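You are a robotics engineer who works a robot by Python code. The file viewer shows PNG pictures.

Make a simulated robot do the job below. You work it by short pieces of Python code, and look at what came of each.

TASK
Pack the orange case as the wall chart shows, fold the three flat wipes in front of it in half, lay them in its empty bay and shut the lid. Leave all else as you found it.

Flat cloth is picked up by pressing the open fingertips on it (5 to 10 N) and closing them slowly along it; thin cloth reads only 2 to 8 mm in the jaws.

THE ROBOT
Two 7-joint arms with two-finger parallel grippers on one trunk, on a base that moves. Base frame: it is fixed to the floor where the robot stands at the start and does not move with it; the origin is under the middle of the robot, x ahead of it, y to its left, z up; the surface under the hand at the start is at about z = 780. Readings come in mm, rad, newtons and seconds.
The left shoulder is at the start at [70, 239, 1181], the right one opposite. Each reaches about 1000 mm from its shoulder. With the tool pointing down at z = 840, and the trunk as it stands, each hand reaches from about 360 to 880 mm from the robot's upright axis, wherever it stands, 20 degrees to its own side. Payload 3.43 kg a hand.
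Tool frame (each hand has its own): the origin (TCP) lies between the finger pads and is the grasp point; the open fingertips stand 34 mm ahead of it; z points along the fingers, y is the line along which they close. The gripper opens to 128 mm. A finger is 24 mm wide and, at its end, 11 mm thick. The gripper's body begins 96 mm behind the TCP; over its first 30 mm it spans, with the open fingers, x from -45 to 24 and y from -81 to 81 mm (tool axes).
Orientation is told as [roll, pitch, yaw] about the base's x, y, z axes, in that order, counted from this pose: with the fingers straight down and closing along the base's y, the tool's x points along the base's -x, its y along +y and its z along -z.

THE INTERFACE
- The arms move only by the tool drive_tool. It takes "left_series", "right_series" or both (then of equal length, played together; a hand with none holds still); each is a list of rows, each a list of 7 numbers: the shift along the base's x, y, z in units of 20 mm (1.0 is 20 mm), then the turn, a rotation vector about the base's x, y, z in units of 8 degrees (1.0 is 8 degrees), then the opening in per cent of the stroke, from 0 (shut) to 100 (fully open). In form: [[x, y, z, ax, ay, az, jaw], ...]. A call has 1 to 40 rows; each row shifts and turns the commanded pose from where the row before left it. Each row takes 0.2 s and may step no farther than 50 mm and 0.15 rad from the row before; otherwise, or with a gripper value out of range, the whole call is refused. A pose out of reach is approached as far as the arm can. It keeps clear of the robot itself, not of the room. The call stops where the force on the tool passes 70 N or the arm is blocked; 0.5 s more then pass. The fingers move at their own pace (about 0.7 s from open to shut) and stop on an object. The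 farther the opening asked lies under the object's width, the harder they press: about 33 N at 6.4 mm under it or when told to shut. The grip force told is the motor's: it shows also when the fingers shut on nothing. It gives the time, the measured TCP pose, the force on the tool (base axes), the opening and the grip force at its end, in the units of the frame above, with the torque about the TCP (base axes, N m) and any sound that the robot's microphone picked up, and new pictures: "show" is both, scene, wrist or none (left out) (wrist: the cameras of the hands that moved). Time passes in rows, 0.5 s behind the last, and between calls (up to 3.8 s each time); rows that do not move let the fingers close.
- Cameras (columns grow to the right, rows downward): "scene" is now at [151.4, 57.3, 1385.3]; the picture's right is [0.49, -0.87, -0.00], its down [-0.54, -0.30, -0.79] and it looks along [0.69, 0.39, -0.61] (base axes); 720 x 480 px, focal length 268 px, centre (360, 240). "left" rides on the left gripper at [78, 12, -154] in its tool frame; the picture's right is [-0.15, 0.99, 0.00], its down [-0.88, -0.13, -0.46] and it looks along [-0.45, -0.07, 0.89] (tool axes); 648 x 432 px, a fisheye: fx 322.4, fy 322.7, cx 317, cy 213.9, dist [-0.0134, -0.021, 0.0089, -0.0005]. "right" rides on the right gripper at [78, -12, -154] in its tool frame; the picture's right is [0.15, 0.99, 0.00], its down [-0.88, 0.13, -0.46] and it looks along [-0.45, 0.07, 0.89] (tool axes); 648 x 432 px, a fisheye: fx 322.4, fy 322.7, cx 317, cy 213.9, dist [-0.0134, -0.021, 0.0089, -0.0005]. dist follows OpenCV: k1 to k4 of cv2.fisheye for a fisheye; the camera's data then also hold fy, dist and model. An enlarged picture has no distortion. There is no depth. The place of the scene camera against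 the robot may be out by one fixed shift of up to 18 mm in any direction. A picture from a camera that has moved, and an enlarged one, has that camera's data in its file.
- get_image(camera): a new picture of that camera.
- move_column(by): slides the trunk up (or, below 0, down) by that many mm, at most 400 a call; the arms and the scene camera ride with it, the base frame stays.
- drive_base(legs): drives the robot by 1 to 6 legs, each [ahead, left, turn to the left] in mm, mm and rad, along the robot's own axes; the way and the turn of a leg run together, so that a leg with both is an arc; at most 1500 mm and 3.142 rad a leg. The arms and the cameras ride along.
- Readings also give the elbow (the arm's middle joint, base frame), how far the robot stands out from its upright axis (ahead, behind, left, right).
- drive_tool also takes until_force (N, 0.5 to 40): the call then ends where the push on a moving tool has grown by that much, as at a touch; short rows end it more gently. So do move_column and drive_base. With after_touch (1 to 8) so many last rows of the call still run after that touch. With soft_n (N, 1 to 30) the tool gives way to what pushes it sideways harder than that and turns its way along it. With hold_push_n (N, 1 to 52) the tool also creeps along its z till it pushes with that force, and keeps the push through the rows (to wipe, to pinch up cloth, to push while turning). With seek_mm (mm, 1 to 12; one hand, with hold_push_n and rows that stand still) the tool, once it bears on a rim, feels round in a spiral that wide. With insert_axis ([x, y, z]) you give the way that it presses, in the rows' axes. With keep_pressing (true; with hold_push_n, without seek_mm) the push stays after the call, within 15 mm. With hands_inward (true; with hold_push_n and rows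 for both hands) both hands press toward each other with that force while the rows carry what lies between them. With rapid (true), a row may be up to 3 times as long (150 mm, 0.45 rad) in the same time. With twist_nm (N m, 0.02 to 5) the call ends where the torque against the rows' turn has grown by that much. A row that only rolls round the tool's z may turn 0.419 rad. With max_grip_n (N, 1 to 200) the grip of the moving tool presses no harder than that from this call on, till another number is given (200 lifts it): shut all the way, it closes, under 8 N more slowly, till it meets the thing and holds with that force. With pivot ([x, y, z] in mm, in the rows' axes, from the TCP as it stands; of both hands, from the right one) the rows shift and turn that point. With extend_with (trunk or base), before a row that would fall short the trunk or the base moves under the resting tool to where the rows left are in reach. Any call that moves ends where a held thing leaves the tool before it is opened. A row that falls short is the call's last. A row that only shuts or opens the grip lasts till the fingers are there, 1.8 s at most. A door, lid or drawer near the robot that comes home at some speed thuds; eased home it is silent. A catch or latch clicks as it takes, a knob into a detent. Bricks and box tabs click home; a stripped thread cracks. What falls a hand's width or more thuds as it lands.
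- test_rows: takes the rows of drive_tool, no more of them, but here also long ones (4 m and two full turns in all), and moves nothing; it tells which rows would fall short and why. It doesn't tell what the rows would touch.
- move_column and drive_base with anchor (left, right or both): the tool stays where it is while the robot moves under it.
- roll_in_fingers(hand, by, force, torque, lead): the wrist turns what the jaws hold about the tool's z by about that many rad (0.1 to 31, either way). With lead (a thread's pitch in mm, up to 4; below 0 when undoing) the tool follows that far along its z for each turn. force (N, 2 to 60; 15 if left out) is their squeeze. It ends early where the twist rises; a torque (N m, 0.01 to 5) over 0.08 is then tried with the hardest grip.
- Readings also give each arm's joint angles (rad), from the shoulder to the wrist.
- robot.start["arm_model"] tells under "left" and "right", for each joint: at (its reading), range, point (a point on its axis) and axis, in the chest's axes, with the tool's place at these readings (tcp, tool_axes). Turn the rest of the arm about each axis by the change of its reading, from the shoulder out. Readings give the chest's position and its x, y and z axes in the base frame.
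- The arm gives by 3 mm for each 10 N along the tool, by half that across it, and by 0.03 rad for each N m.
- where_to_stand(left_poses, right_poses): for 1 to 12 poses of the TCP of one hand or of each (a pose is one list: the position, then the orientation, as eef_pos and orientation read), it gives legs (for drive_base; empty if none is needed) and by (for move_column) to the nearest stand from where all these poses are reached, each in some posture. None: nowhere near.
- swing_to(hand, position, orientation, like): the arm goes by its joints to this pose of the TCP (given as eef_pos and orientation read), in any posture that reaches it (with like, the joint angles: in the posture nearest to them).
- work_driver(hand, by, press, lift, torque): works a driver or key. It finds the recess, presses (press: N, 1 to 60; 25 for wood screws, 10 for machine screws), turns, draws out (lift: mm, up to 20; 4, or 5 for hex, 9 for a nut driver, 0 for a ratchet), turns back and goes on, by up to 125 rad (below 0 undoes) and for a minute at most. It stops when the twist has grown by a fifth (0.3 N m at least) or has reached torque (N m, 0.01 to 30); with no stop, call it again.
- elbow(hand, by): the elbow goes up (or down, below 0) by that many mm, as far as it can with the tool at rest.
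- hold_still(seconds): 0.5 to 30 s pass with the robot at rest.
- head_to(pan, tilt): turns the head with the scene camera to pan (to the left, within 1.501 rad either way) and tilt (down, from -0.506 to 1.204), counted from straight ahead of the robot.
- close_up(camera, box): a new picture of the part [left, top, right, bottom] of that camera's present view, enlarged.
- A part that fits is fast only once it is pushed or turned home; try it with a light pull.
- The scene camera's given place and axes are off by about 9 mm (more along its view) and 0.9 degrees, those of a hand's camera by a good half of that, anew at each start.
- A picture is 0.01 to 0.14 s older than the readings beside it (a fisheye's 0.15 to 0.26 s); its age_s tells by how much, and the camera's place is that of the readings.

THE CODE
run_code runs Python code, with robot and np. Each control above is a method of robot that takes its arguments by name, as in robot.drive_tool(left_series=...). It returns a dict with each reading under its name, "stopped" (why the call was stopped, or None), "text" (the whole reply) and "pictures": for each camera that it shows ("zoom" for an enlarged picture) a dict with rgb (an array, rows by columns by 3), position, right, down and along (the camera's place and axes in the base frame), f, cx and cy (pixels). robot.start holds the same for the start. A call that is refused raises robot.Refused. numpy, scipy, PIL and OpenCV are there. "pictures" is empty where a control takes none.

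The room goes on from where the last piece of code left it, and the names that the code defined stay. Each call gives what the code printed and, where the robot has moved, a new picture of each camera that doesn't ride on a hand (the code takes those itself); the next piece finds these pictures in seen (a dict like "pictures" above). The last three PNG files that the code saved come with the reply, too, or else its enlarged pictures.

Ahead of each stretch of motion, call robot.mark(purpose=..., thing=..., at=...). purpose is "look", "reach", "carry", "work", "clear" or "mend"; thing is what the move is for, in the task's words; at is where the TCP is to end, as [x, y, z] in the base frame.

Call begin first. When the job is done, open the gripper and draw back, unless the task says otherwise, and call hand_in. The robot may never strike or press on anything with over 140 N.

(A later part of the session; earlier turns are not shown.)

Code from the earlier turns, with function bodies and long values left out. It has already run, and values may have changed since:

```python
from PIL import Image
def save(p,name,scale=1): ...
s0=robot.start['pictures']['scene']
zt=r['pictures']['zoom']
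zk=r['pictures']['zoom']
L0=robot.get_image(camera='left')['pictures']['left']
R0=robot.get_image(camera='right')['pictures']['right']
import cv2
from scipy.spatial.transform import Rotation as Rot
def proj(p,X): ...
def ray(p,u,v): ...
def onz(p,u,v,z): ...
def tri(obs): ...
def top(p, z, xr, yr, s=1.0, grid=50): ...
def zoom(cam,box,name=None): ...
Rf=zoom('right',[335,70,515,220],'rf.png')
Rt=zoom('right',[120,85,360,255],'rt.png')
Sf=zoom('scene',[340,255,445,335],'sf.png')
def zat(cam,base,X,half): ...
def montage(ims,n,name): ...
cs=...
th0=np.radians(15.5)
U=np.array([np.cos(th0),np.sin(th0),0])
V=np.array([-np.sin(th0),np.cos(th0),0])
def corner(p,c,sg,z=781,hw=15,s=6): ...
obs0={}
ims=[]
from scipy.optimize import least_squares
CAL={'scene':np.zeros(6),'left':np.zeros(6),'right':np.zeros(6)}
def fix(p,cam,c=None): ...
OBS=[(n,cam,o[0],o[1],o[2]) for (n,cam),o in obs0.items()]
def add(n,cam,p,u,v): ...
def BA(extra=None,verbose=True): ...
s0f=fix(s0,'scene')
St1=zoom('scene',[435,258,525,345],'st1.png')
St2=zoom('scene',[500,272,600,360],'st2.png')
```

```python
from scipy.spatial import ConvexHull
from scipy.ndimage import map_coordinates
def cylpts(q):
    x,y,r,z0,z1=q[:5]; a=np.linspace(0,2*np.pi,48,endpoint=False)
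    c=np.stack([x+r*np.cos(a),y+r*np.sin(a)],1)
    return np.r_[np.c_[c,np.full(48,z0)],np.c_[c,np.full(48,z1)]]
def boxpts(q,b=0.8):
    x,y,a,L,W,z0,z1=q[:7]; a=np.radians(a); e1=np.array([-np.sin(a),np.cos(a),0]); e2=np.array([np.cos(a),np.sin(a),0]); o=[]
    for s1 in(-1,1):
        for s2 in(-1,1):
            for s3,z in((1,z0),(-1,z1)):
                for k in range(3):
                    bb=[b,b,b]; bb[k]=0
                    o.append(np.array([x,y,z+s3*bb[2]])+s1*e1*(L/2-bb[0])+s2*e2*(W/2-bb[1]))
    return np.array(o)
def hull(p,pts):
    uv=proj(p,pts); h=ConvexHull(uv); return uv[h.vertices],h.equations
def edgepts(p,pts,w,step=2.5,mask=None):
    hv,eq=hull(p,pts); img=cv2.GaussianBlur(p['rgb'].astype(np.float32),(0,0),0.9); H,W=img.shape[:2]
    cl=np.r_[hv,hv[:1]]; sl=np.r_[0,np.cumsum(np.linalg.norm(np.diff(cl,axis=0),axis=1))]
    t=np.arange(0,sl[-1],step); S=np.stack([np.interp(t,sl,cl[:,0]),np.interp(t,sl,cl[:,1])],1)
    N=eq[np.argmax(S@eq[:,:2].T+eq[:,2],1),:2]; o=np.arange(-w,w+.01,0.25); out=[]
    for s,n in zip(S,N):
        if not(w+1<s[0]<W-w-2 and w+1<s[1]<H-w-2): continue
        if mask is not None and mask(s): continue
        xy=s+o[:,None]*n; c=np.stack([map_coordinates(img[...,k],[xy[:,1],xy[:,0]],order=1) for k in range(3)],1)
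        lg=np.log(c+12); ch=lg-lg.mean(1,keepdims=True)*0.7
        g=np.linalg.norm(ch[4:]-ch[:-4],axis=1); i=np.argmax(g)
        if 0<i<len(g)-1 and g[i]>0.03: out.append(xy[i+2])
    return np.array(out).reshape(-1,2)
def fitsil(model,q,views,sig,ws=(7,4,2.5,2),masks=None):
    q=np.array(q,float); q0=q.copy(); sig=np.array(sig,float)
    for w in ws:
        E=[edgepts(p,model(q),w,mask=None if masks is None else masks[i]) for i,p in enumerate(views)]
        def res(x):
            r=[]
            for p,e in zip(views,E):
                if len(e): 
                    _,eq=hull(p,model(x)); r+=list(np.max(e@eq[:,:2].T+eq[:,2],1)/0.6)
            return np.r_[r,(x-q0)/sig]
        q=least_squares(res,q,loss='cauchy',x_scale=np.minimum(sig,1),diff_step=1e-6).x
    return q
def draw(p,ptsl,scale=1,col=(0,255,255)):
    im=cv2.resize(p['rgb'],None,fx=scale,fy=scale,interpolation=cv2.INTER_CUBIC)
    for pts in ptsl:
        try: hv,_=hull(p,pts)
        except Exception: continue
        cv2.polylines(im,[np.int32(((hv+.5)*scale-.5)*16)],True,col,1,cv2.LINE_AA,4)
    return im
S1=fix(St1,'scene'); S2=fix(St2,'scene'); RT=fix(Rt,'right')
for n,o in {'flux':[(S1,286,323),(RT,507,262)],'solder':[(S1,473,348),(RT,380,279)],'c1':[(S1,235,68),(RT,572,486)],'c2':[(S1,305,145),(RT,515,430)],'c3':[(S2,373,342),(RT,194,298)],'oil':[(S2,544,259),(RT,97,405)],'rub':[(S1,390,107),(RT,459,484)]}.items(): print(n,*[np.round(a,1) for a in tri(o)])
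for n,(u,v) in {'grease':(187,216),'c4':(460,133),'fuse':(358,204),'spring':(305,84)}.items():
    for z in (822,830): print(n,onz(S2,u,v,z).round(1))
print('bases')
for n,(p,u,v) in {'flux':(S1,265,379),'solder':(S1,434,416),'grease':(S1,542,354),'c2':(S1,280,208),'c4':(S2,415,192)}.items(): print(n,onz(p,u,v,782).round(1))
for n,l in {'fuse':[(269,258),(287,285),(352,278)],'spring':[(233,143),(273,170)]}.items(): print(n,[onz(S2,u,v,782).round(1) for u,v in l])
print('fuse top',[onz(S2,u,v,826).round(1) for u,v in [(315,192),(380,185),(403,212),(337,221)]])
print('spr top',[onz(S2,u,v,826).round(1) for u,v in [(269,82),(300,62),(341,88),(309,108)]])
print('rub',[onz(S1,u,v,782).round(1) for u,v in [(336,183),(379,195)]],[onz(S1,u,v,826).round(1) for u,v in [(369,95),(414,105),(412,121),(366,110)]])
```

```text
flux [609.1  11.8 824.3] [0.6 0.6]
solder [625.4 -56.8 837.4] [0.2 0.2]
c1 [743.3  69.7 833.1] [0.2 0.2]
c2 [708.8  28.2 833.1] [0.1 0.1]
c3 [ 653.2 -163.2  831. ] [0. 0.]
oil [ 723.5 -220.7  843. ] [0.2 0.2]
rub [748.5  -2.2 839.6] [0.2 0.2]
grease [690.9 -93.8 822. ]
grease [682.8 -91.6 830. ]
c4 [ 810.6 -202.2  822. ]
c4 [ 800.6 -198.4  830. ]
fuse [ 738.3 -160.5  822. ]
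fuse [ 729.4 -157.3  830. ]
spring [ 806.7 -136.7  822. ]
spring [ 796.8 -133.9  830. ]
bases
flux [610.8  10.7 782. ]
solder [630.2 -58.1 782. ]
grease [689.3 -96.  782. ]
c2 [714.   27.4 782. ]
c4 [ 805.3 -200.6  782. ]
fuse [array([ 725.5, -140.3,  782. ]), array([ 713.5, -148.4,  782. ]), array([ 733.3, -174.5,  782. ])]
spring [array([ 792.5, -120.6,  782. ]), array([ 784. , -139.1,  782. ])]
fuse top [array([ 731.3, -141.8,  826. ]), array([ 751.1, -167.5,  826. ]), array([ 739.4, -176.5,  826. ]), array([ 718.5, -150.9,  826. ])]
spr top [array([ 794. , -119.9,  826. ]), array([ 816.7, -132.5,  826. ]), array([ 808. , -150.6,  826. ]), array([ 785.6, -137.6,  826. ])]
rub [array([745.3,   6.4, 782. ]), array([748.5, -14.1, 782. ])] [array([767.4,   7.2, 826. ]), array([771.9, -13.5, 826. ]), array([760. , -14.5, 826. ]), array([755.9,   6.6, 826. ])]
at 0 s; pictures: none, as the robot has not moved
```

```python
Rt1=fix(zoom('right',[225,95,355,245]),'right'); Rt2=fix(zoom('right',[120,110,260,260]),'right')
IT={
'flux':('c',[610,11,17.5,782,824]),'solder':('c',[627,-57,10.3,782,837]),'grease':('c',[686,-93,16.5,782,825]),
'c1':('c',[744,70,13,782,831]),'c2':('c',[710,28,13,782,831]),'c3':('c',[653,-163,13,782,831]),'c4':('c',[801,-199,13,782,831]),
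'oil':('c',[724,-221,15.5,782,829]),
'fuse':('b',[729,-157,38,33,15,782,830]),'spring':('b',[799,-135,62,26,20,782,826]),'rub':('b',[751,-3,10,21,12,782,837])}
F={}
for n,(k,q) in IT.items():
    m=cylpts if k=='c' else boxpts
    vs=[S1] if n in('flux','c1','c2','rub') else [S2]
    if n in('flux','solder','c1','c2','rub'): vs.append(Rt1)
    if n in('c3','oil','spring'): vs.append(Rt2)
    sig=[3,3,1,0.3,3] if k=='c' else [3,3,6,2,2,0.3,3]
    F[n]=fitsil(m,q,vs,sig,ws=(9,5,3,2)); print(n,F[n].round(1))
pl=[(cylpts if IT[n][0]=='c' else boxpts)(F[n]) for n in F]
montage([draw(S1,pl),draw(S2,pl),draw(Rt1,pl),draw(Rt2,pl)],2,'m.png')
```

```text
flux [609.7  11.2  17.9 784.2 824.8]
solder [625.  -56.8  10.4 784.2 838.8]
grease [686.  -92.3  16.4 782.  827.5]
c1 [744.1  69.6  12.7 784.7 831.1]
c2 [709.5  28.2  12.6 784.8 830.3]
c3 [ 652.8 -162.8   12.7  783.8  829.3]
c4 [ 800.9 -198.8   12.8  782.   828.5]
oil [ 726.6 -222.    15.8  784.5  829.4]
fuse [ 729.8 -157.3   38.3   33.8   14.9  782.   831.5]
spring [ 796.6 -134.4   59.    27.3   19.6  784.2  829.3]
rub [749.7  -2.5   6.6  21.7  12.  783.7 838.7]
at 0 s; pictures: m.png
```

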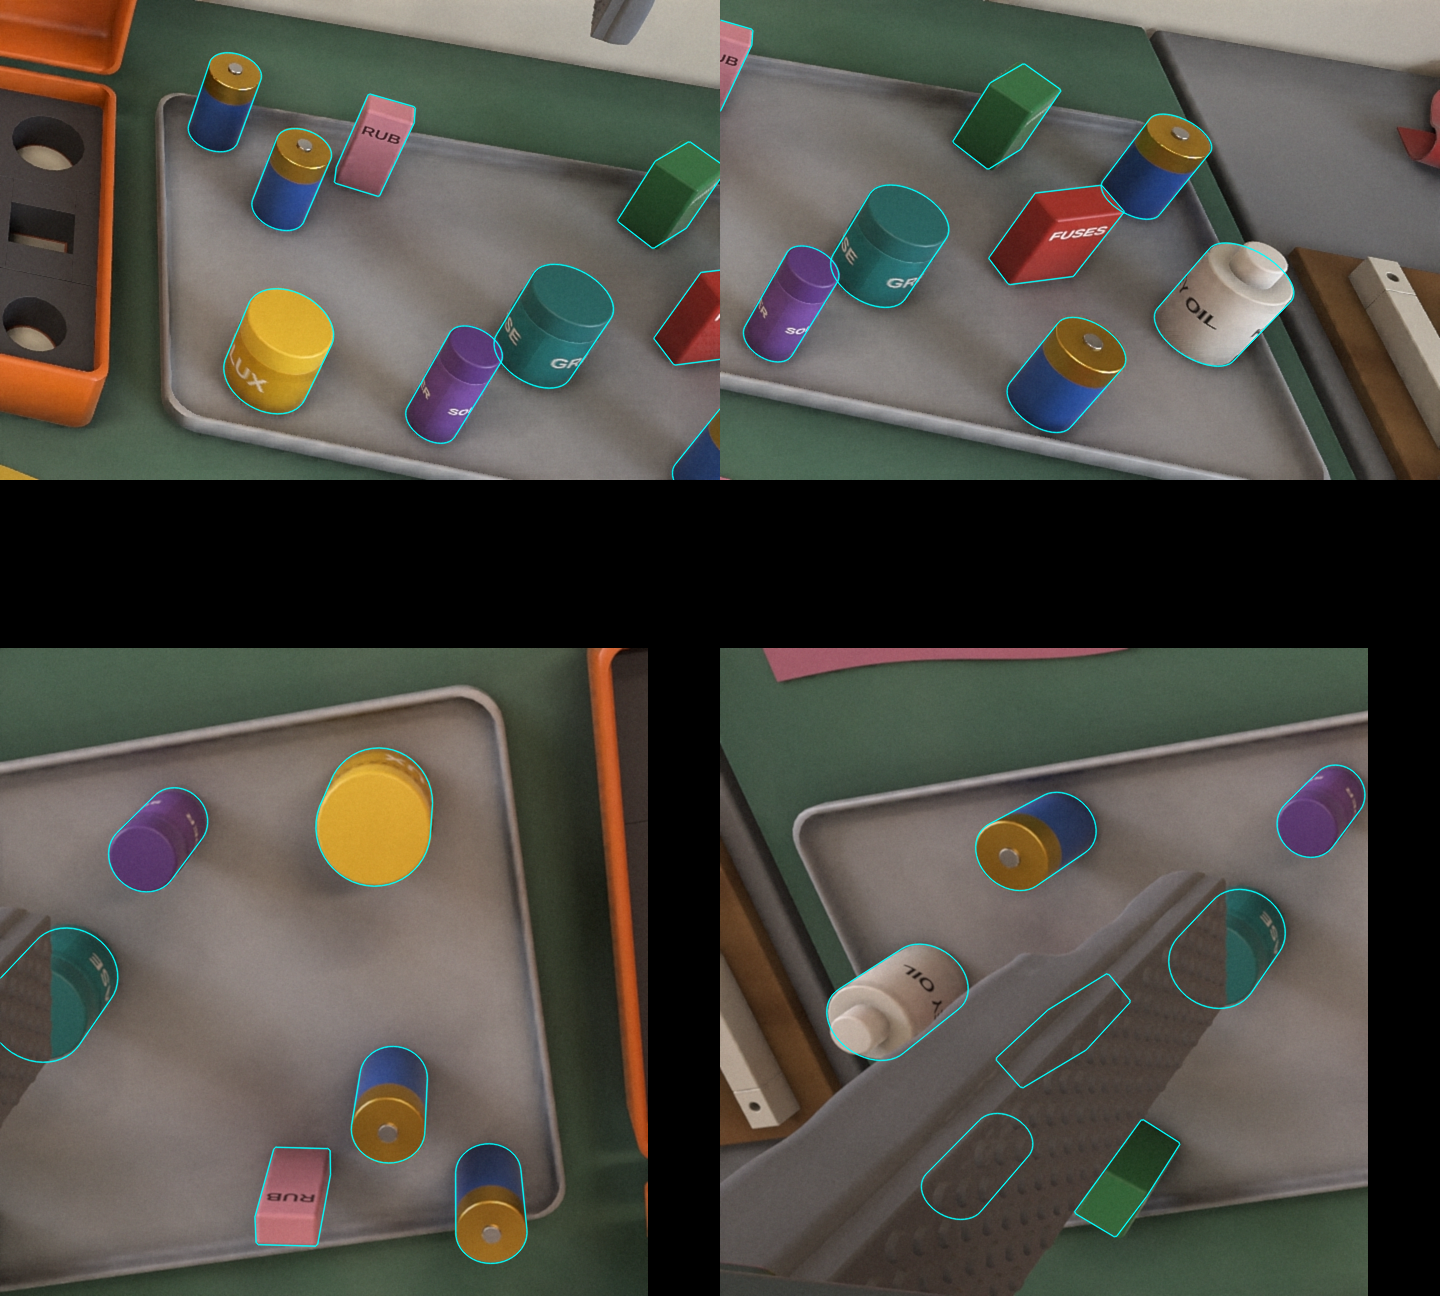

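```python
Sk=fix(zoom('scene',[230,175,350,310],'a.png'),'scene')
Rk=fix(zoom('right',[470,60,648,330],'b.png'),'right')
Lk=fix(zoom('left',[190,80,470,320],'c.png'),'left')
```

```text
at 0 s; pictures: a.png, b.png, c.png
```

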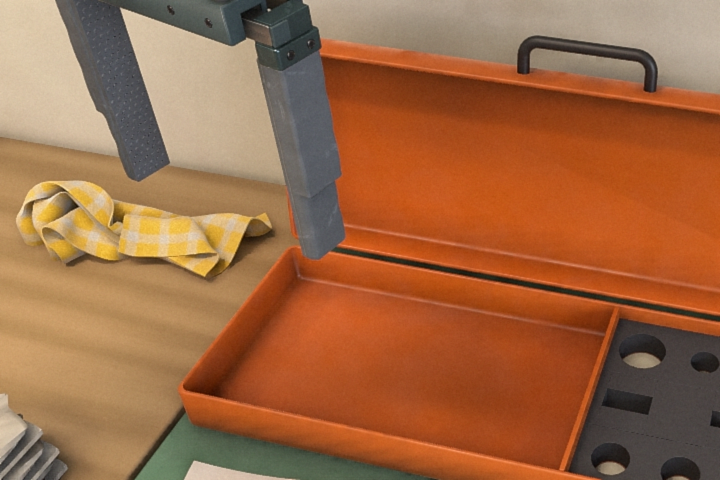

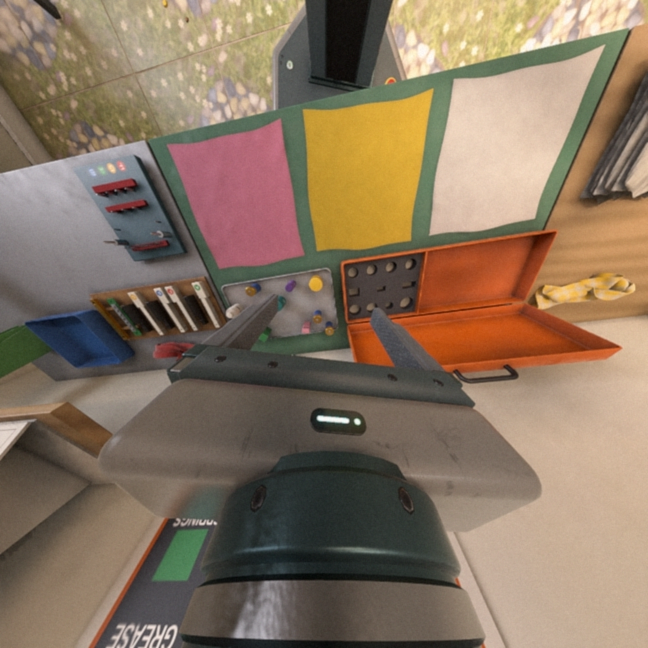

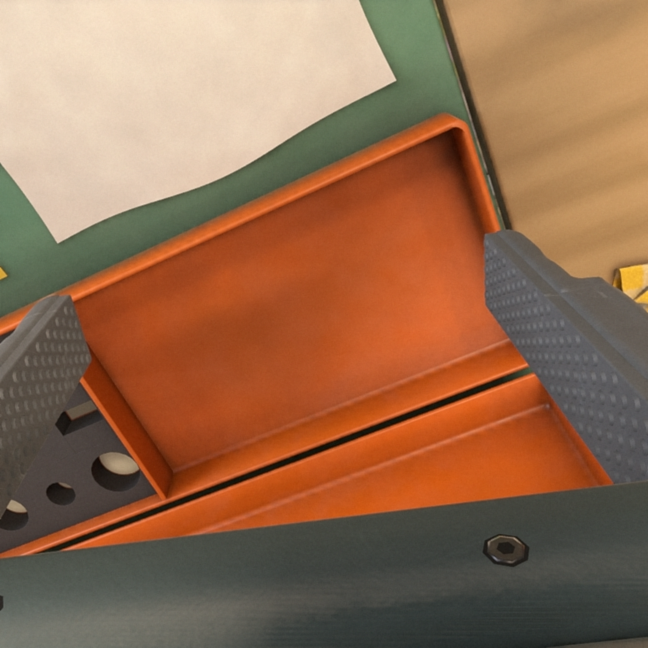

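```python
ZK=fix(zk,'scene'); SF=fix(Sf,'scene'); RF=fix(Rf,'right')
Rk2=fix(zoom('right',[480,230,620,330],'b.png'),'right')
th0=np.radians(16.3); U=np.array([np.cos(th0),np.sin(th0),0]); V=np.array([-np.sin(th0),np.cos(th0),0]); Z=np.array([0,0,1.])
def uvz(X): X=np.asarray(X); return np.array([X@U,X@V,X[2]])
def xyz(u,v,z): return u*U+v*V+z*Z
for n,o in {'FLrim':[(Sk,182,389),(Lk,462,122)],'divB':[(Sk,617,309),(Lk,163,496),(RF,502,503),(SF,178,39)],'divF':[(SF,87,312),(RF,556,141)],
 'FRrim':[(SF,606,427),(RF,56,203)],'BRrim':[(SF,615,115),(RF,92,557)],'BLrim':[(Sk,292,248),(Rk,524,301)],
 'hL':[(Sk,523,70),(Rk,516,366)],'hR':[(Sk,650,89),(Rk,455,372)],'hmid':[(Sk,592,50),(Rk,490,379)],'lidBR':[(SF,620,96),(RF,92,577)],'lidBL':[(Lk,535,376),(Rk,528,306)]}.items():
    X,e=tri(o); print(n,X.round(1),uvz(X).round(1),np.round(e,1))
for n in ('c1','c2','c3','c4','flux','solder','grease','oil','fuse','spring','rub'): print(n,uvz([*F[n][:2],0]).round(0))
```

```text
FLrim [409.3 555.8 814.5] [548.9 418.5 814.5] [1. 1.]
divB [651.2 320.2 816.9] [714.9 124.5 816.9] [0.4 1.1 0.3 1. ]
divF [491.9 272.9 817.5] [548.7 123.9 817.5] [0.3 0.3]
FRrim [545.   71.1 822. ] [543.  -84.7 822. ] [1.1 1.1]
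BRrim [708.2 120.6 822.3] [713.6 -83.  822.3] [0.5 0.5]
BLrim [573.4 604.9 814.8] [720.1 419.6 814.8] [1. 1.]
hL [ 666.4  415.7 1006.2] [ 756.3  211.9 1006.2] [2.7 2.7]
hR [713.1 331.8 990.4] [777.6 118.3 990.4] [0.6 0.6]
hmid [ 698.6  374.6 1017.3] [ 775.6  163.4 1017.3] [0.3 0.3]
lidBR [717.8 122.1 825.8] [723.2 -84.3 825.8] [0.7 0.7]
lidBL [579.6 598.6 832.8] [724.3 411.9 832.8] [3.8 3.8]
c1 [ 734. -142.    0.]
c2 [ 689. -172.    0.]
c3 [ 581. -340.    0.]
c4 [ 713. -416.    0.]
flux [ 588. -160.    0.]
solder [ 584. -230.    0.]
grease [ 633. -281.    0.]
oil [ 635. -417.    0.]
fuse [ 656. -356.    0.]
spring [ 727. -353.    0.]
rub [ 719. -213.    0.]
at 0 s; pictures: b.png
```

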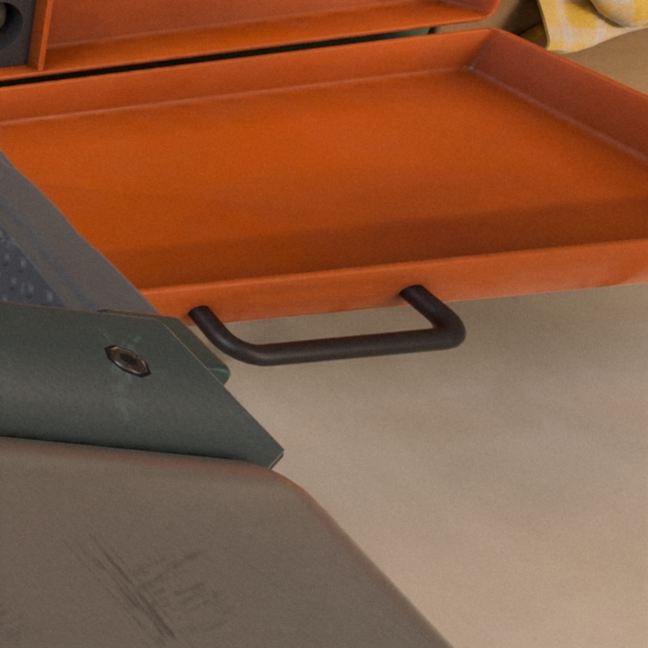

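```python
for n,o in {'hL':[(Sk,523,71),(Rk2,414,294)],'hR':[(Sk,650,89),(Rk2,199,314)],'hLc':[(Sk,528,46),(Rk2,452,337)],'hRc':[(Sk,646,61),(Rk2,255,354)],'lidBL':[(Lk,535,376),(Rk2,493,29)],'lidBLin':[(Lk,549,405),(Rk2,473,66)]}.items():
    X,e=tri(o); print(n,X.round(1),uvz(X).round(1),np.round(e,1))
def onv(p,u,v,vv):
    d=ray(p,u,v); o=p['position']; return o+d*(vv-o@V)/(d@V)
print('lid right rim',[uvz(onv(RF,u,v,-85)).round(1) for u,v in [(90,585),(96,646)]],[uvz(onv(ZK,u,v,-85)).round(1) for u,v in [(636,283),(654,190)]], uvz(onv(fix(R0,'right'),608/1.6,466/1.6,-85)))
print('lid TL',uvz(onv(Rk,622,348,419)))
# pockets
def circ(q): 
    a=np.linspace(0,2*np.pi,64,endpoint=False); return np.stack([q[0]+q[2]*np.cos(a),q[1]+q[2]*np.sin(a),np.full(64,805.3)],1)
def rect(q):
    a=np.radians(q[2]); e1=np.array([-np.sin(a),np.cos(a),0]); e2=np.array([np.cos(a),np.sin(a),0])
    return np.array([np.array([q[0],q[1],805.3])+s1*e1*q[3]/2+s2*e2*q[4]/2 for s1 in(-1,1) for s2 in(-1,1)])
PK0={'P1':[525.5,253,14],'P2':[539.7,204.6,14],'P3':[554,156.2,14],'P4':[568,107.7,14],'flux':[630.4,283.7,18.8],'solder':[644.5,235.3,11.5],'oil':[658.7,186.9,16.4],'grease':[672.8,138.3,17.7],
'fuse':[577.9,268.7,16.3,35.5,17.5],'rub':[599.2,196,16.3,24,15],'spring':[620.5,123.2,16.3,29.5,23.5]}
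PK={}
for n,q in PK0.items():
    m=circ if len(q)==3 else rect
    PK[n]=fitsil(m,q,[SF,RF],[1]*len(q),ws=(2.5,2)); print(n,PK[n].round(1),uvz([*PK[n][:2],0]).round(1))
pl=[(circ if len(q)==3 else rect)(q) for q in PK.values()]
montage([draw(SF,pl),draw(RF,pl)],2,'m.png')
```

```text
hL [682.2 426.4 991.9] [774.5 217.8 991.9] [0.3 0.3]
hR [710.3 330.3 991.7] [774.4 117.6 991.7] [0. 0.]
hLc [ 688.4  425.4 1012.2] [ 780.1  215.  1012.2] [1.5 1.5]
hRc [ 707.3  333.7 1017.5] [ 772.5  121.8 1017.5] [1.6 1.6]
lidBL [578.7 598.8 826.5] [723.5 412.3 826.5] [0.4 0.4]
lidBLin [605.7 610.4 822.9] [752.7 415.8 822.9] [0.6 0.6]
lid right rim [array([728.5, -85. , 825.2]), array([762.8, -85. , 830.5])] [array([713.2, -85. , 841.7]), array([755.1, -85. , 917.5])] [771.0741263  -85.         932.62956248]
lid TL [756.18253524 419.         991.32057741]
P1 [525.4 253.3  13.9] [575.4  95.6   0. ]
P2 [539.5 204.8  13.9] [575.3  45.1   0. ]
P3 [553.7 156.2  13.9] [575.3  -5.5   0. ]
P4 [567.9 107.6  13.9] [575.3 -56.1   0. ]
flux [630.4 284.1  18.8] [684.8  95.8   0. ]
solder [644.8 235.6  11.3] [685.   45.1   0. ]
oil [658.9 187.1  16.4] [684.9  -5.4   0. ]
grease [673.  138.3  17.6] [684.8 -56.1   0. ]
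fuse [578.  269.   16.1  35.7  17.7] [630.3  96.    0. ]
rub [599.4 195.9  16.   23.7  14.7] [630.3  19.8   0. ]
spring [620.6 123.   16.4  29.7  23.9] [630.2 -56.1   0. ]
at 0 s; pictures: m.png
```

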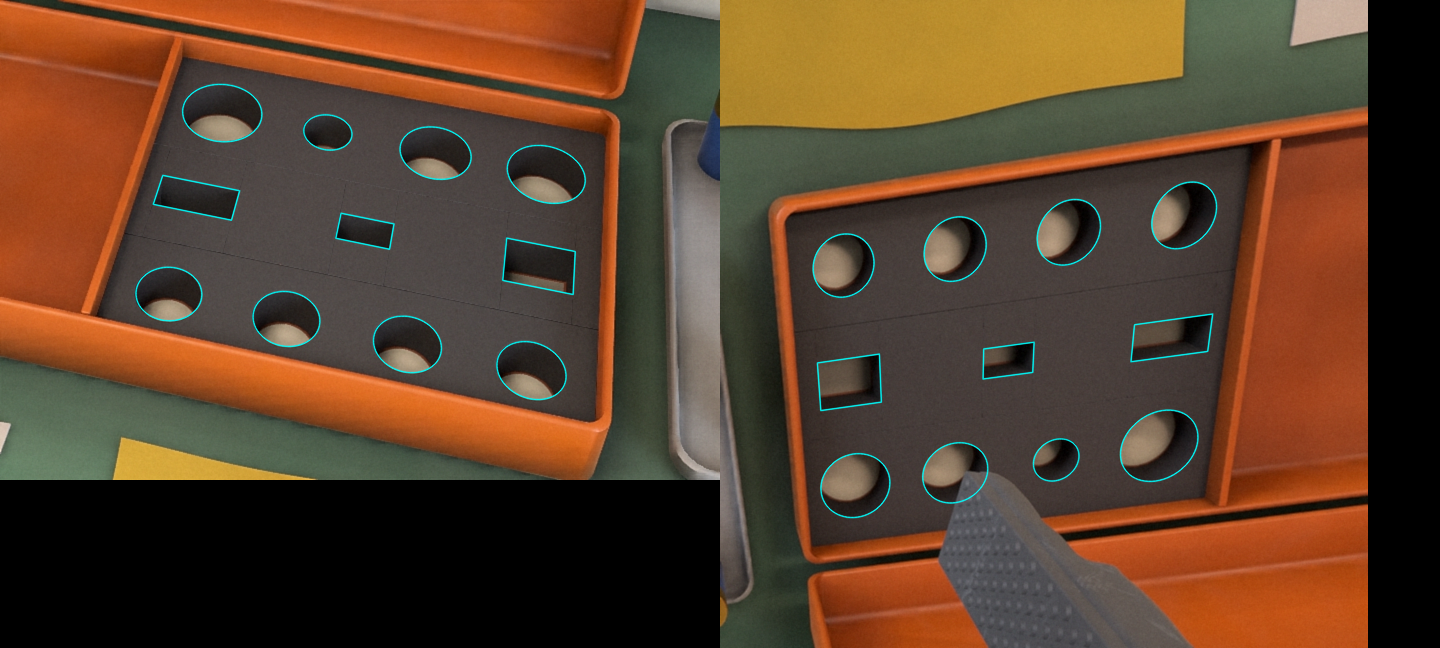

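```python
print('wall foot',[uvz(onz(s0f,u/2,v/2,780)).round(0) for u,v in [(900,516),(1128,555),(400,430)]])
Ssh=fix(zoom('scene',[600,130,720,260],'a.png'),'scene')
save(Rk,'b.png',1.5)
for n,o in {'shelfc':[(s0f,655,175),(Rk,66,403)],'shelfbr':[(s0f,645,217),(Rk,64,368)]}.items():
    X,e=tri(o); print(n,X.round(1),uvz(X).round(1),np.round(e,1))
def onu(p,u,v,uu):
    d=ray(p,u,v); o=p['position']; return o+d*(uu-o@U)/(d@U)
print(uvz(onu(s0f,655,175,838)),uvz(onu(s0f,645,217,838)))
y=np.radians(16.3)
poses=[[*F[n][:2],853,0,0,y] for n in ('flux','c1','c4','oil','c3')]+[[*F['spring'][:2],853,0,0,np.radians(59)]]+[[*PK[n][:2],853,0,0,y] for n in ('P1','flux','grease')]
print(robot.where_to_stand(right_poses=[list(map(float,p)) for p in poses])['text'])
```

```text
wall foot [array([ 843., -136.,  780.]), array([ 843., -469.,  780.]), array([845., 787., 780.])]
shelfc [ 621.1 -119.1 1194.5] [ 562.7 -288.6 1194.5] [18.9 18.9]
shelfbr [ 612.5 -139.8 1158.2] [ 548.6 -306.1 1158.2] [0.9 0.9]
[ 838.         -495.28730286 1116.05938207] [ 838.         -537.50872496 1013.55371478]
legs: [[150.0, 75.0, 0.0]]
by: 0.0
at 0 s; pictures: scene, a.png, b.png
```

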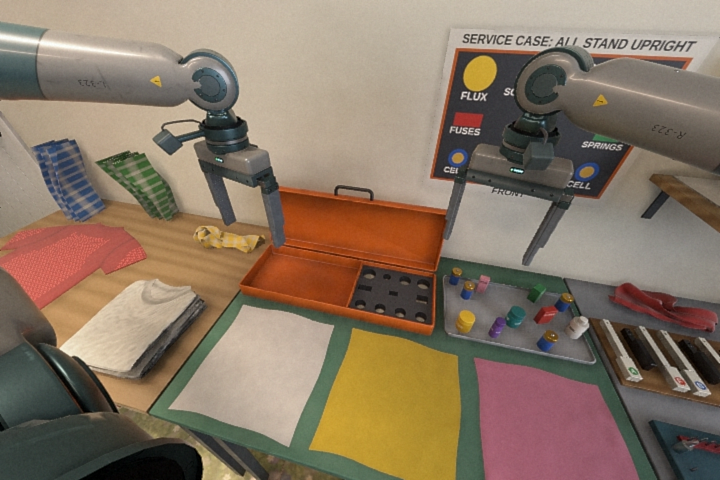

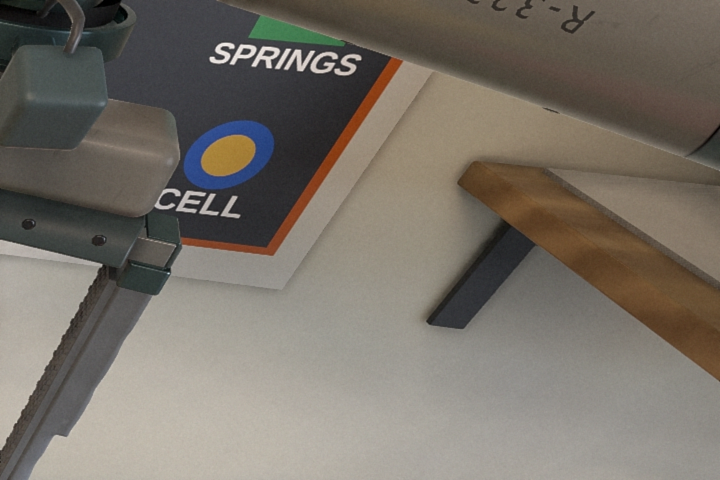

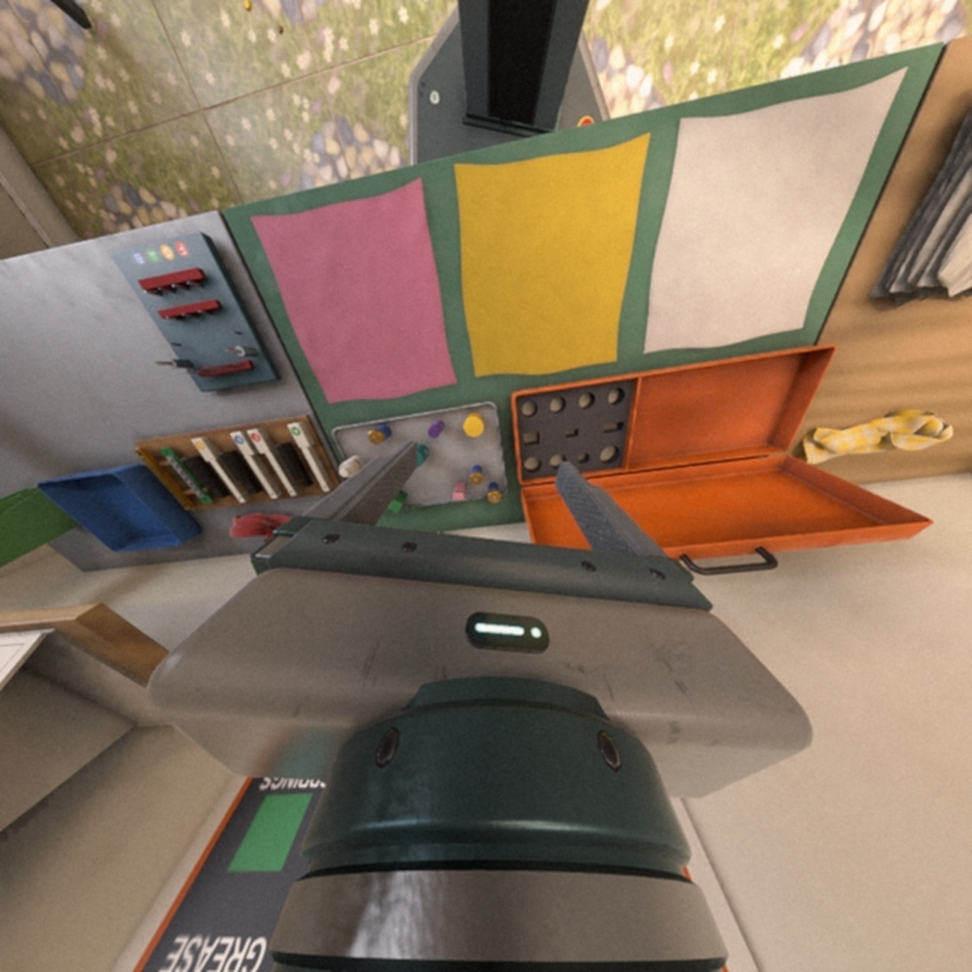

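```python
print('shelf front-left',uvz(onv(Rk,100/1.5,604/1.5,-495)).round(0), uvz(onv(Rk,165/1.5,655/1.5,-495)).round(0))
ST=dict(robot.start)
def upd(r):
    for k,v in r.items():
        if k not in('pictures',): ST[k]=v
    return r
robot.mark(purpose='reach',thing='flux jar on the tray',at=[595.5,33.7,1077.5])
r=upd(robot.drive_base(legs=[[0,0,0.2825]],anchor='right')); print(r['text'])
r=upd(robot.head_to(pan=0.0,tilt=0.72)); s1=r['pictures']['scene']; print({k:v for k,v in s1.items() if k!='rgb'})
```

```text
shelf front-left [ 638. -495. 1102.] [ 717. -495. 1104.]
time_s: 3.1
left_eef_pos: [275.3, 552.8, 1060.0]
left_orientation: [-0.002, 0.003, 0.293]
left_force: [-0.4, 0.3, -0.3]
left_torque: [-0.04, -0.07, 0.0]
left_finger_gap: 127.9
left_finger_force: 0.1
left_joint angles: [-0.258, 1.927, 0.363, 2.166, -1.237, 1.45, -2.457]
left_elbow: [-50.0, 650.0, 1328.0]
right_eef_pos: [595.1, 40.1, 1077.6]
right_orientation: [-0.005, 0.003, 0.009]
right_force: [-0.1, 0.9, -0.4]
right_torque: [-0.16, -0.02, 0.01]
right_finger_gap: 127.9
right_finger_force: 0.1
right_joint angles: [1.765, 0.559, -1.478, 1.785, -1.367, 1.728, -1.607]
right_elbow: [551.0, -292.0, 1258.0]
trunk travel left (down, up): [-661.0, 279.0]
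robot x, y, heading: [-0.9, -0.3, 0.291]
stands out: [630.0, 300.0, 720.0, 510.0]
chest position: [3.6, 2.4, 1180.9]
chest axes: [[0.9574, 0.2888, -0.0035], [-0.2889, 0.9574, -0.0011], [0.003, 0.002, 1.0]]
head pan, tilt: [0.517, 0.658]
{'position': array([ 154.6,   48.2, 1378.6]), 'right': array([ 0.2881, -0.9576,  0.0011]), 'down': array([-0.6354, -0.1921, -0.7479]), 'along': array([ 0.7164,  0.2148, -0.6638]), 'f': 268.3, 'cx': 360.0, 'cy': 240.0, 'age_s': 0.03}
at 4 s; pictures: scene
```

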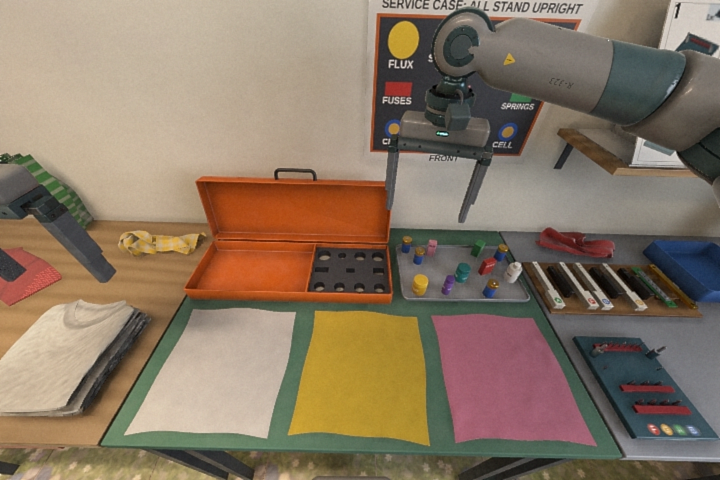

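```python
R0m=np.diag([-1.,1,-1])
def Rof(o): return Rot.from_euler('xyz',o)
def ori(yaw=0,lean=0,roll=0):
    # yaw: degrees from the bench normal; lean>0: hand's body toward its camera side (robot side)
    return Rot.from_euler('z',th0+np.radians(yaw))*Rot.from_euler('y',-np.radians(lean))*Rot.from_euler('x',np.radians(roll))
def tz(R): return R.apply([0,0,-1.])
def cur(h): return np.array(ST[h+'_eef_pos'],float),Rof(ST[h+'_orientation'])
JAW={'left':100.,'right':100.}
def pc(mm): return float(np.clip(mm/1.28,0,100))
def dense(p0,R0_,j0,wps):
    # wps: (pos,Rot,jaw%,blend radius,vmax mm/row)
    Pp=[np.r_[p0,0,0,0,j0]]+[np.r_[w[0],(w[1]*R0_.inv()).as_rotvec(),w[2]] for w in wps]
    pts=[Pp[0]]; vm=[wps[0][4]]
    def ln(a,b): return max(np.linalg.norm(b[:3]-a[:3]),np.linalg.norm(b[3:6]-a[3:6])*100,1e-6)
    for i in range(1,len(Pp)):
        a,b=Pp[i-1],Pp[i]; v=wps[i-1][4]
        if i<len(Pp)-1 and wps[i-1][3]>0:
            c=Pp[i+1]; rr=wps[i-1][3]
            q1=b+(a-b)*min(rr/ln(a,b),.5 if i>1 else .95); q2=b+(c-b)*min(rr/ln(b,c),.5 if i<len(Pp)-2 else .95); st=pts[-1]
            for t in np.linspace(0,1,41)[1:]: pts.append(st+(q1-st)*t); vm.append(v)
            for t in np.linspace(0,1,41)[1:]: pts.append((1-t)**2*q1+2*t*(1-t)*b+t*t*q2); vm.append(v+(wps[i][4]-v)*t)
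        else:
            st=pts[-1]
            for t in np.linspace(0,1,61)[1:]: pts.append(st+(b-st)*t); vm.append(v)
    return np.array(pts),np.array(vm,float)
def timing(dl,vm,acc=16,vend=2):
    v=vm.copy(); v[0]=min(v[0],3); v[-1]=min(v[-1],vend)
    for i in range(1,len(v)): v[i]=min(v[i],np.sqrt(v[i-1]**2+2*acc*dl[i-1]))
    for i in range(len(v)-2,-1,-1): v[i]=min(v[i],np.sqrt(v[i+1]**2+2*acc*0.7*dl[i]))
    return np.r_[0,np.cumsum(dl/((v[1:]+v[:-1])/2)+1e-9)]
def torows(S,R0_):
    rows=[]
    for a,b in zip(S[:-1],S[1:]):
        rv=(Rot.from_rotvec(b[3:6])*Rot.from_rotvec(a[3:6]).inv()).as_rotvec()
        rows.append([*map(float,(b[:3]-a[:3])/20),*map(float,np.degrees(rv)/8),float(np.clip(b[6],0,100))])
    return rows
def plan(paths,start=None):
    D={}
    for h,w in paths.items():
        p0,R0_=cur(h) if start is None else start[h]
        pts,vm=dense(p0,R0_,JAW[h],w); d=np.diff(pts,axis=0)
        dl=np.maximum(np.linalg.norm(d[:,:3],axis=1),np.linalg.norm(d[:,3:6],axis=1)*330)
        D[h]=(pts,timing(dl,vm),R0_)
    n=max(1,int(np.ceil(max(d[1][-1] for d in D.values())))); out={}
    for h,(pts,T,R0_) in D.items():
        t=np.linspace(0,T[-1],n+1); S=np.stack([np.interp(t,T,pts[:,k]) for k in range(7)],1)
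        out[h+'_series']=torows(S,R0_)
    return out
def brief(r,hs):
    s=f"t={r['time_s']} stop={r['stopped']}"
    for h in hs: s+=f"\n {h} uvz={uvz(r[h+'_eef_pos']).round(1)} o={r[h+'_orientation']} F={r[h+'_force']} gap={r[h+'_finger_gap']} gF={r[h+'_finger_force']} elb={uvz(r[h+'_elbow']).round(0)}"
    ex=[l for l in r['text'].split('\n') if not l.startswith(('left_','right_','time_s','trunk tr','robot x','stands','chest','head'))]
    print(s,*ex)
def go(paths,tail=0,**kw):
    rows=plan(paths)
    for k in rows:
        rows[k]+= [[0,0,0,0,0,0,rows[k][-1][6]]]*tail
    r=upd(robot.drive_tool(**rows,**kw))
    for h in paths: JAW[h]=rows[h+'_series'][-1][6]
    brief(r,paths); return r
def W(p,R,j,b=0,v=42): return (np.array(p,float),R,j,b,v)
for n in F:
    if n in('grease','c4','fuse'):
        m=cylpts if IT[n][0]=='c' else boxpts; q=F[n].copy(); q[-2]=784.2
        F[n]=fitsil(m,q,[S2],[3,3,1,0.01,3] if IT[n][0]=='c' else [3,3,6,2,2,0.01,3],ws=(7,4,2)); print(n,F[n].round(1))
tgt=np.array([*F['flux'][:2],825+30+34])
pth={'right':[W(tgt+[0,0,50],ori(0),pc(56),40),W(tgt,ori(0),pc(56))]}
rows=plan(pth); print(len(rows['right_series'])); print(robot.test_rows(**rows))
```

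```text
grease [683.9 -91.8  16.4 784.2 829.6]
c4 [ 800.8 -198.7   12.8  784.2  828.5]
fuse [ 727.5 -156.4   38.4   33.8   14.9  784.2  833.6]
8
{'stopped': None, 'text': 'every row is in reach', 'every row is in reach': '', 'pictures': {}}
at 4 s; pictures: scene
```

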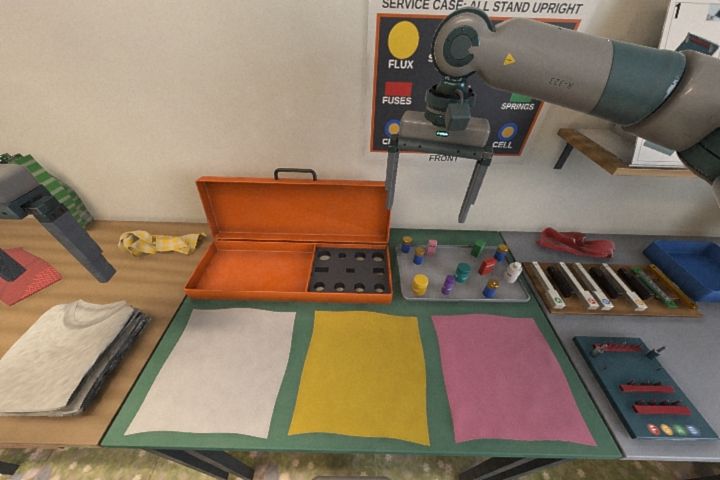

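```python
B_foam=zoom('scene',[295,230,415,310]); B_t1=zoom('scene',[385,228,505,308]); B_t2=zoom('scene',[430,228,550,308])
B_all=robot.get_image(camera='scene')['pictures']['scene']
B_w=[zoom('scene',b) for b in ([100,295,340,455],[240,295,480,455],[390,295,630,455])]
B_lid=zoom('scene',[180,155,405,305])
robot.mark(purpose='reach',thing='flux jar',at=[*map(float,F['flux'][:2]),847.])
r=go(pth)
zoom('scene',[350,0,610,175],'chart.png')
h1=robot.get_image(camera='right')['pictures']['right']; save(h1,'r0.png',1.5)
```

```text
t=7.2 stop=None
 right uvz=[ 587.1 -161.5  889.8] o=[-0.003, -0.003, 0.285] F=[0.3, 0.8, 0.2] gap=57.1 gF=0.1 elb=[ 436. -466. 1150.] right joints allow a turn about the tool's z of: [4.887, -1.047]
at 7 s; pictures: scene, chart.png, r0.png
```

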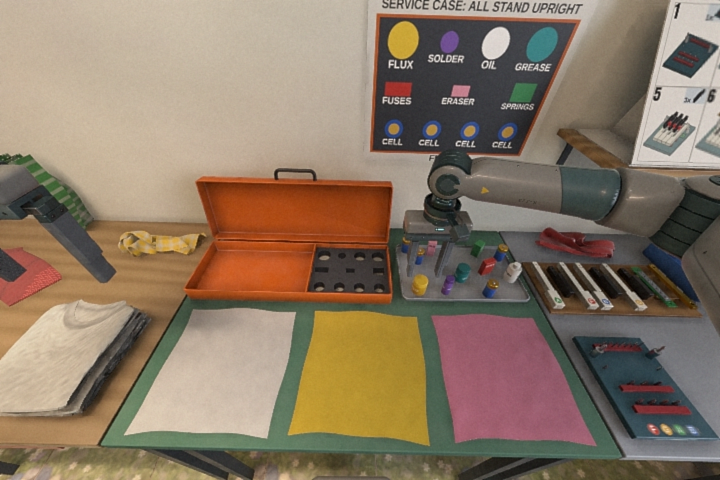

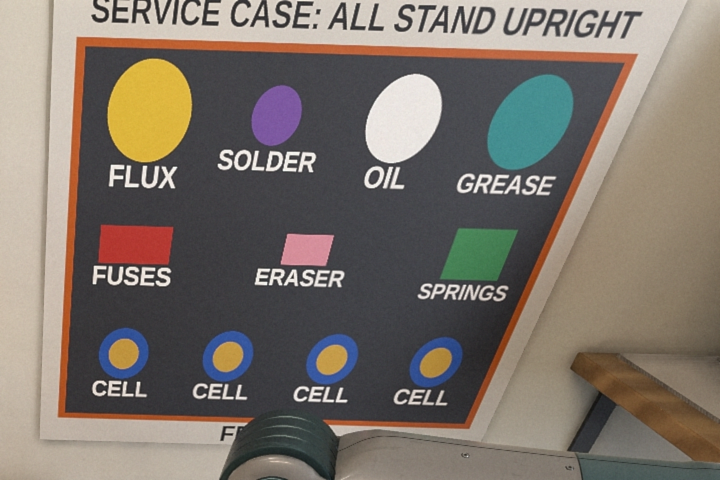

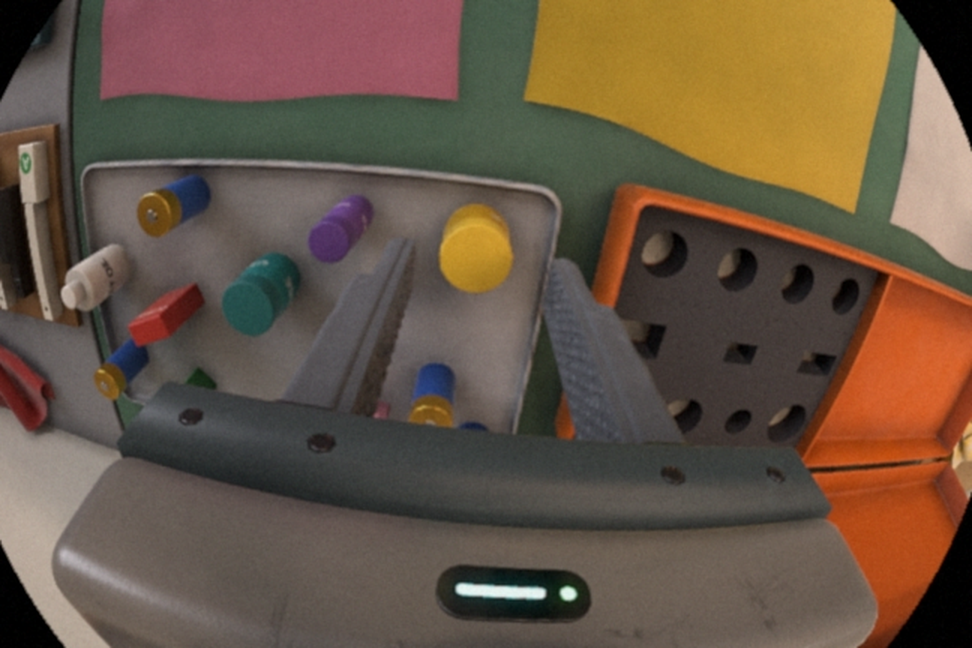

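```python
C_mid=zoom('right',[240,110,410,280],'a.png'); C_foam=zoom('right',[400,120,570,300],'b.png'); C_left=zoom('right',[40,100,250,280],'c.png')
for p in (C_mid,C_foam,C_left): print(p['f'],p['cx'],p['cy'],p['position'],p['age_s'])
print(h1['position'],h1['along'])
```

```text
1152.0 291.6 399.0 [ 535.7  -23.  1043. ] 0.172
802.2 -211.6 338.1 [ 535.7  -23.  1043. ] 0.172
597.8 774.2 395.3 [ 535.7  -23.  1043. ] 0.172
[ 535.7  -23.  1043. ] [ 0.4179  0.1901 -0.8884]
at 7 s; pictures: a.png, b.png, c.png
```

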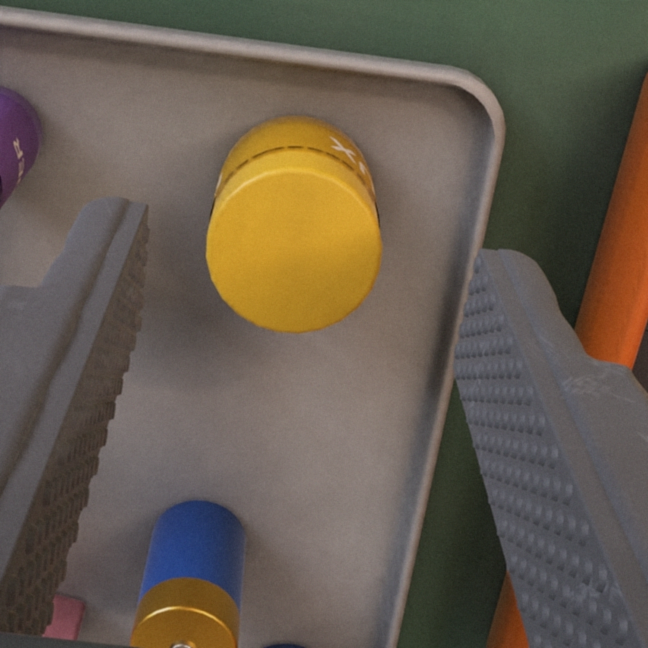

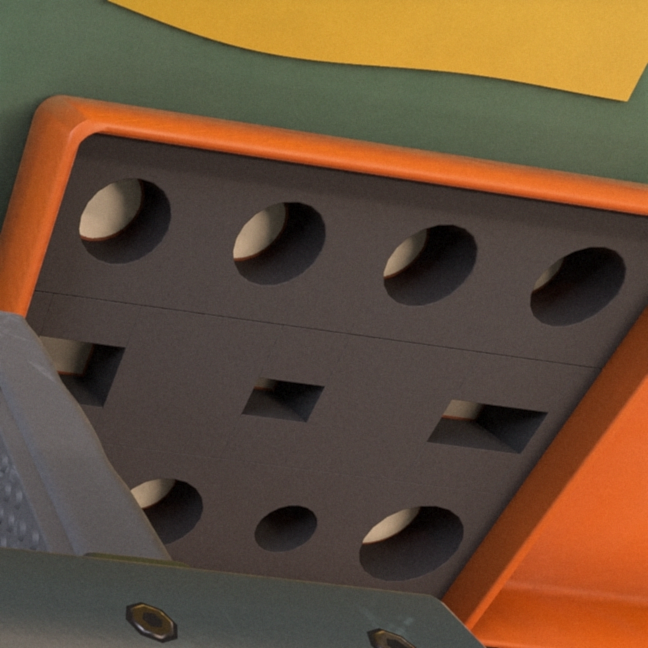

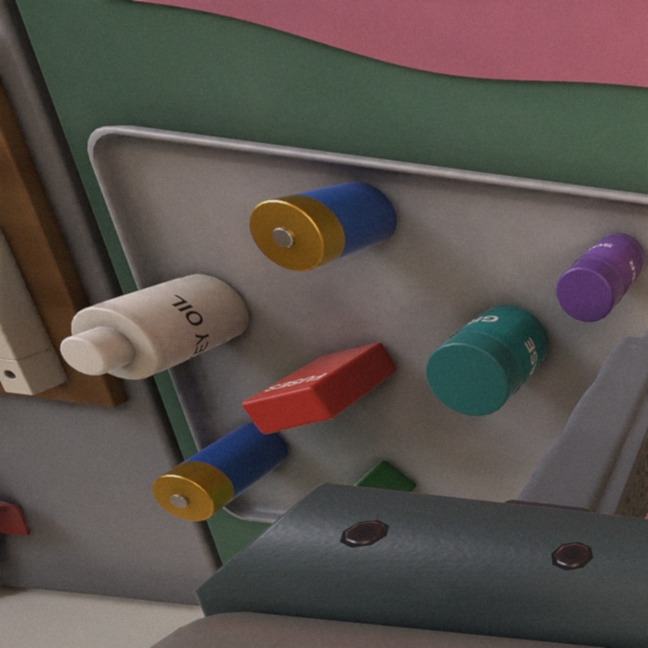

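```python
OBJ={}
for n in F: OBJ[n]=[IT[n][0],F[n].copy()]
for n,q in PK.items(): OBJ['k_'+n]=['o' if len(q)==3 else 'r',np.r_[q,805.3]]
def circ2(q): P_=circ(q); P_[:,2]=q[-1]; return P_
def rect2(q): P_=rect(q); P_[:,2]=q[-1]; return P_
MOD={'c':cylpts,'b':boxpts,'o':circ2,'r':rect2}
def pts_of(n,q=None): return MOD[OBJ[n][0]](OBJ[n][1] if q is None else q)
def raw(p,cam):  # undo fix()
    c=CAL[cam]; R2=np.stack([p['right'],p['down'],p['along']],1); Rm=R2@Rot.from_rotvec(np.radians(c[3:])).as_matrix().T
    q=dict(p); q['position']=p['position']-Rm@c[:3]; q['right'],q['down'],q['along']=Rm.T; return q
kall=[n for n in OBJ if n.startswith('k_')]
# views: (pose id, cal key, raw picture, objects)
VW=[('s0','scene',Sf,kall),('s0','scene',St1,['flux','solder','grease','c1','c2','rub']),('s0','scene',St2,['solder','grease','c3','c4','oil','fuse','spring']),
('r0','right',Rf,[k for k in kall if k!='k_oil']),('r0','right',raw(Rt1,'right'),['flux','solder','c1','c2','rub']),('r0','right',raw(Rt2,'right'),['c3','oil','spring']),
('s1','scene1',B_foam,kall),('s1','scene1',B_t1,['flux','solder','grease','c1','c2','rub','spring']),('s1','scene1',B_t2,['solder','grease','c3','c4','oil','fuse','spring']),
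('r1','right',C_mid,['flux']),('r1','right',C_foam,[k for k in kall if k not in('k_spring','k_grease')]),('r1','right',C_left,['solder','grease','c3','c4','oil','fuse'])]
CAL['scene1']=CAL['scene'].copy()
ims=[draw(fix(p,c),[pts_of(n) for n in ns]) for i,c,p,ns in VW[6:]]
montage(ims,3,'m.png')
```

```text
at 7 s; pictures: none, as the robot has not moved
```

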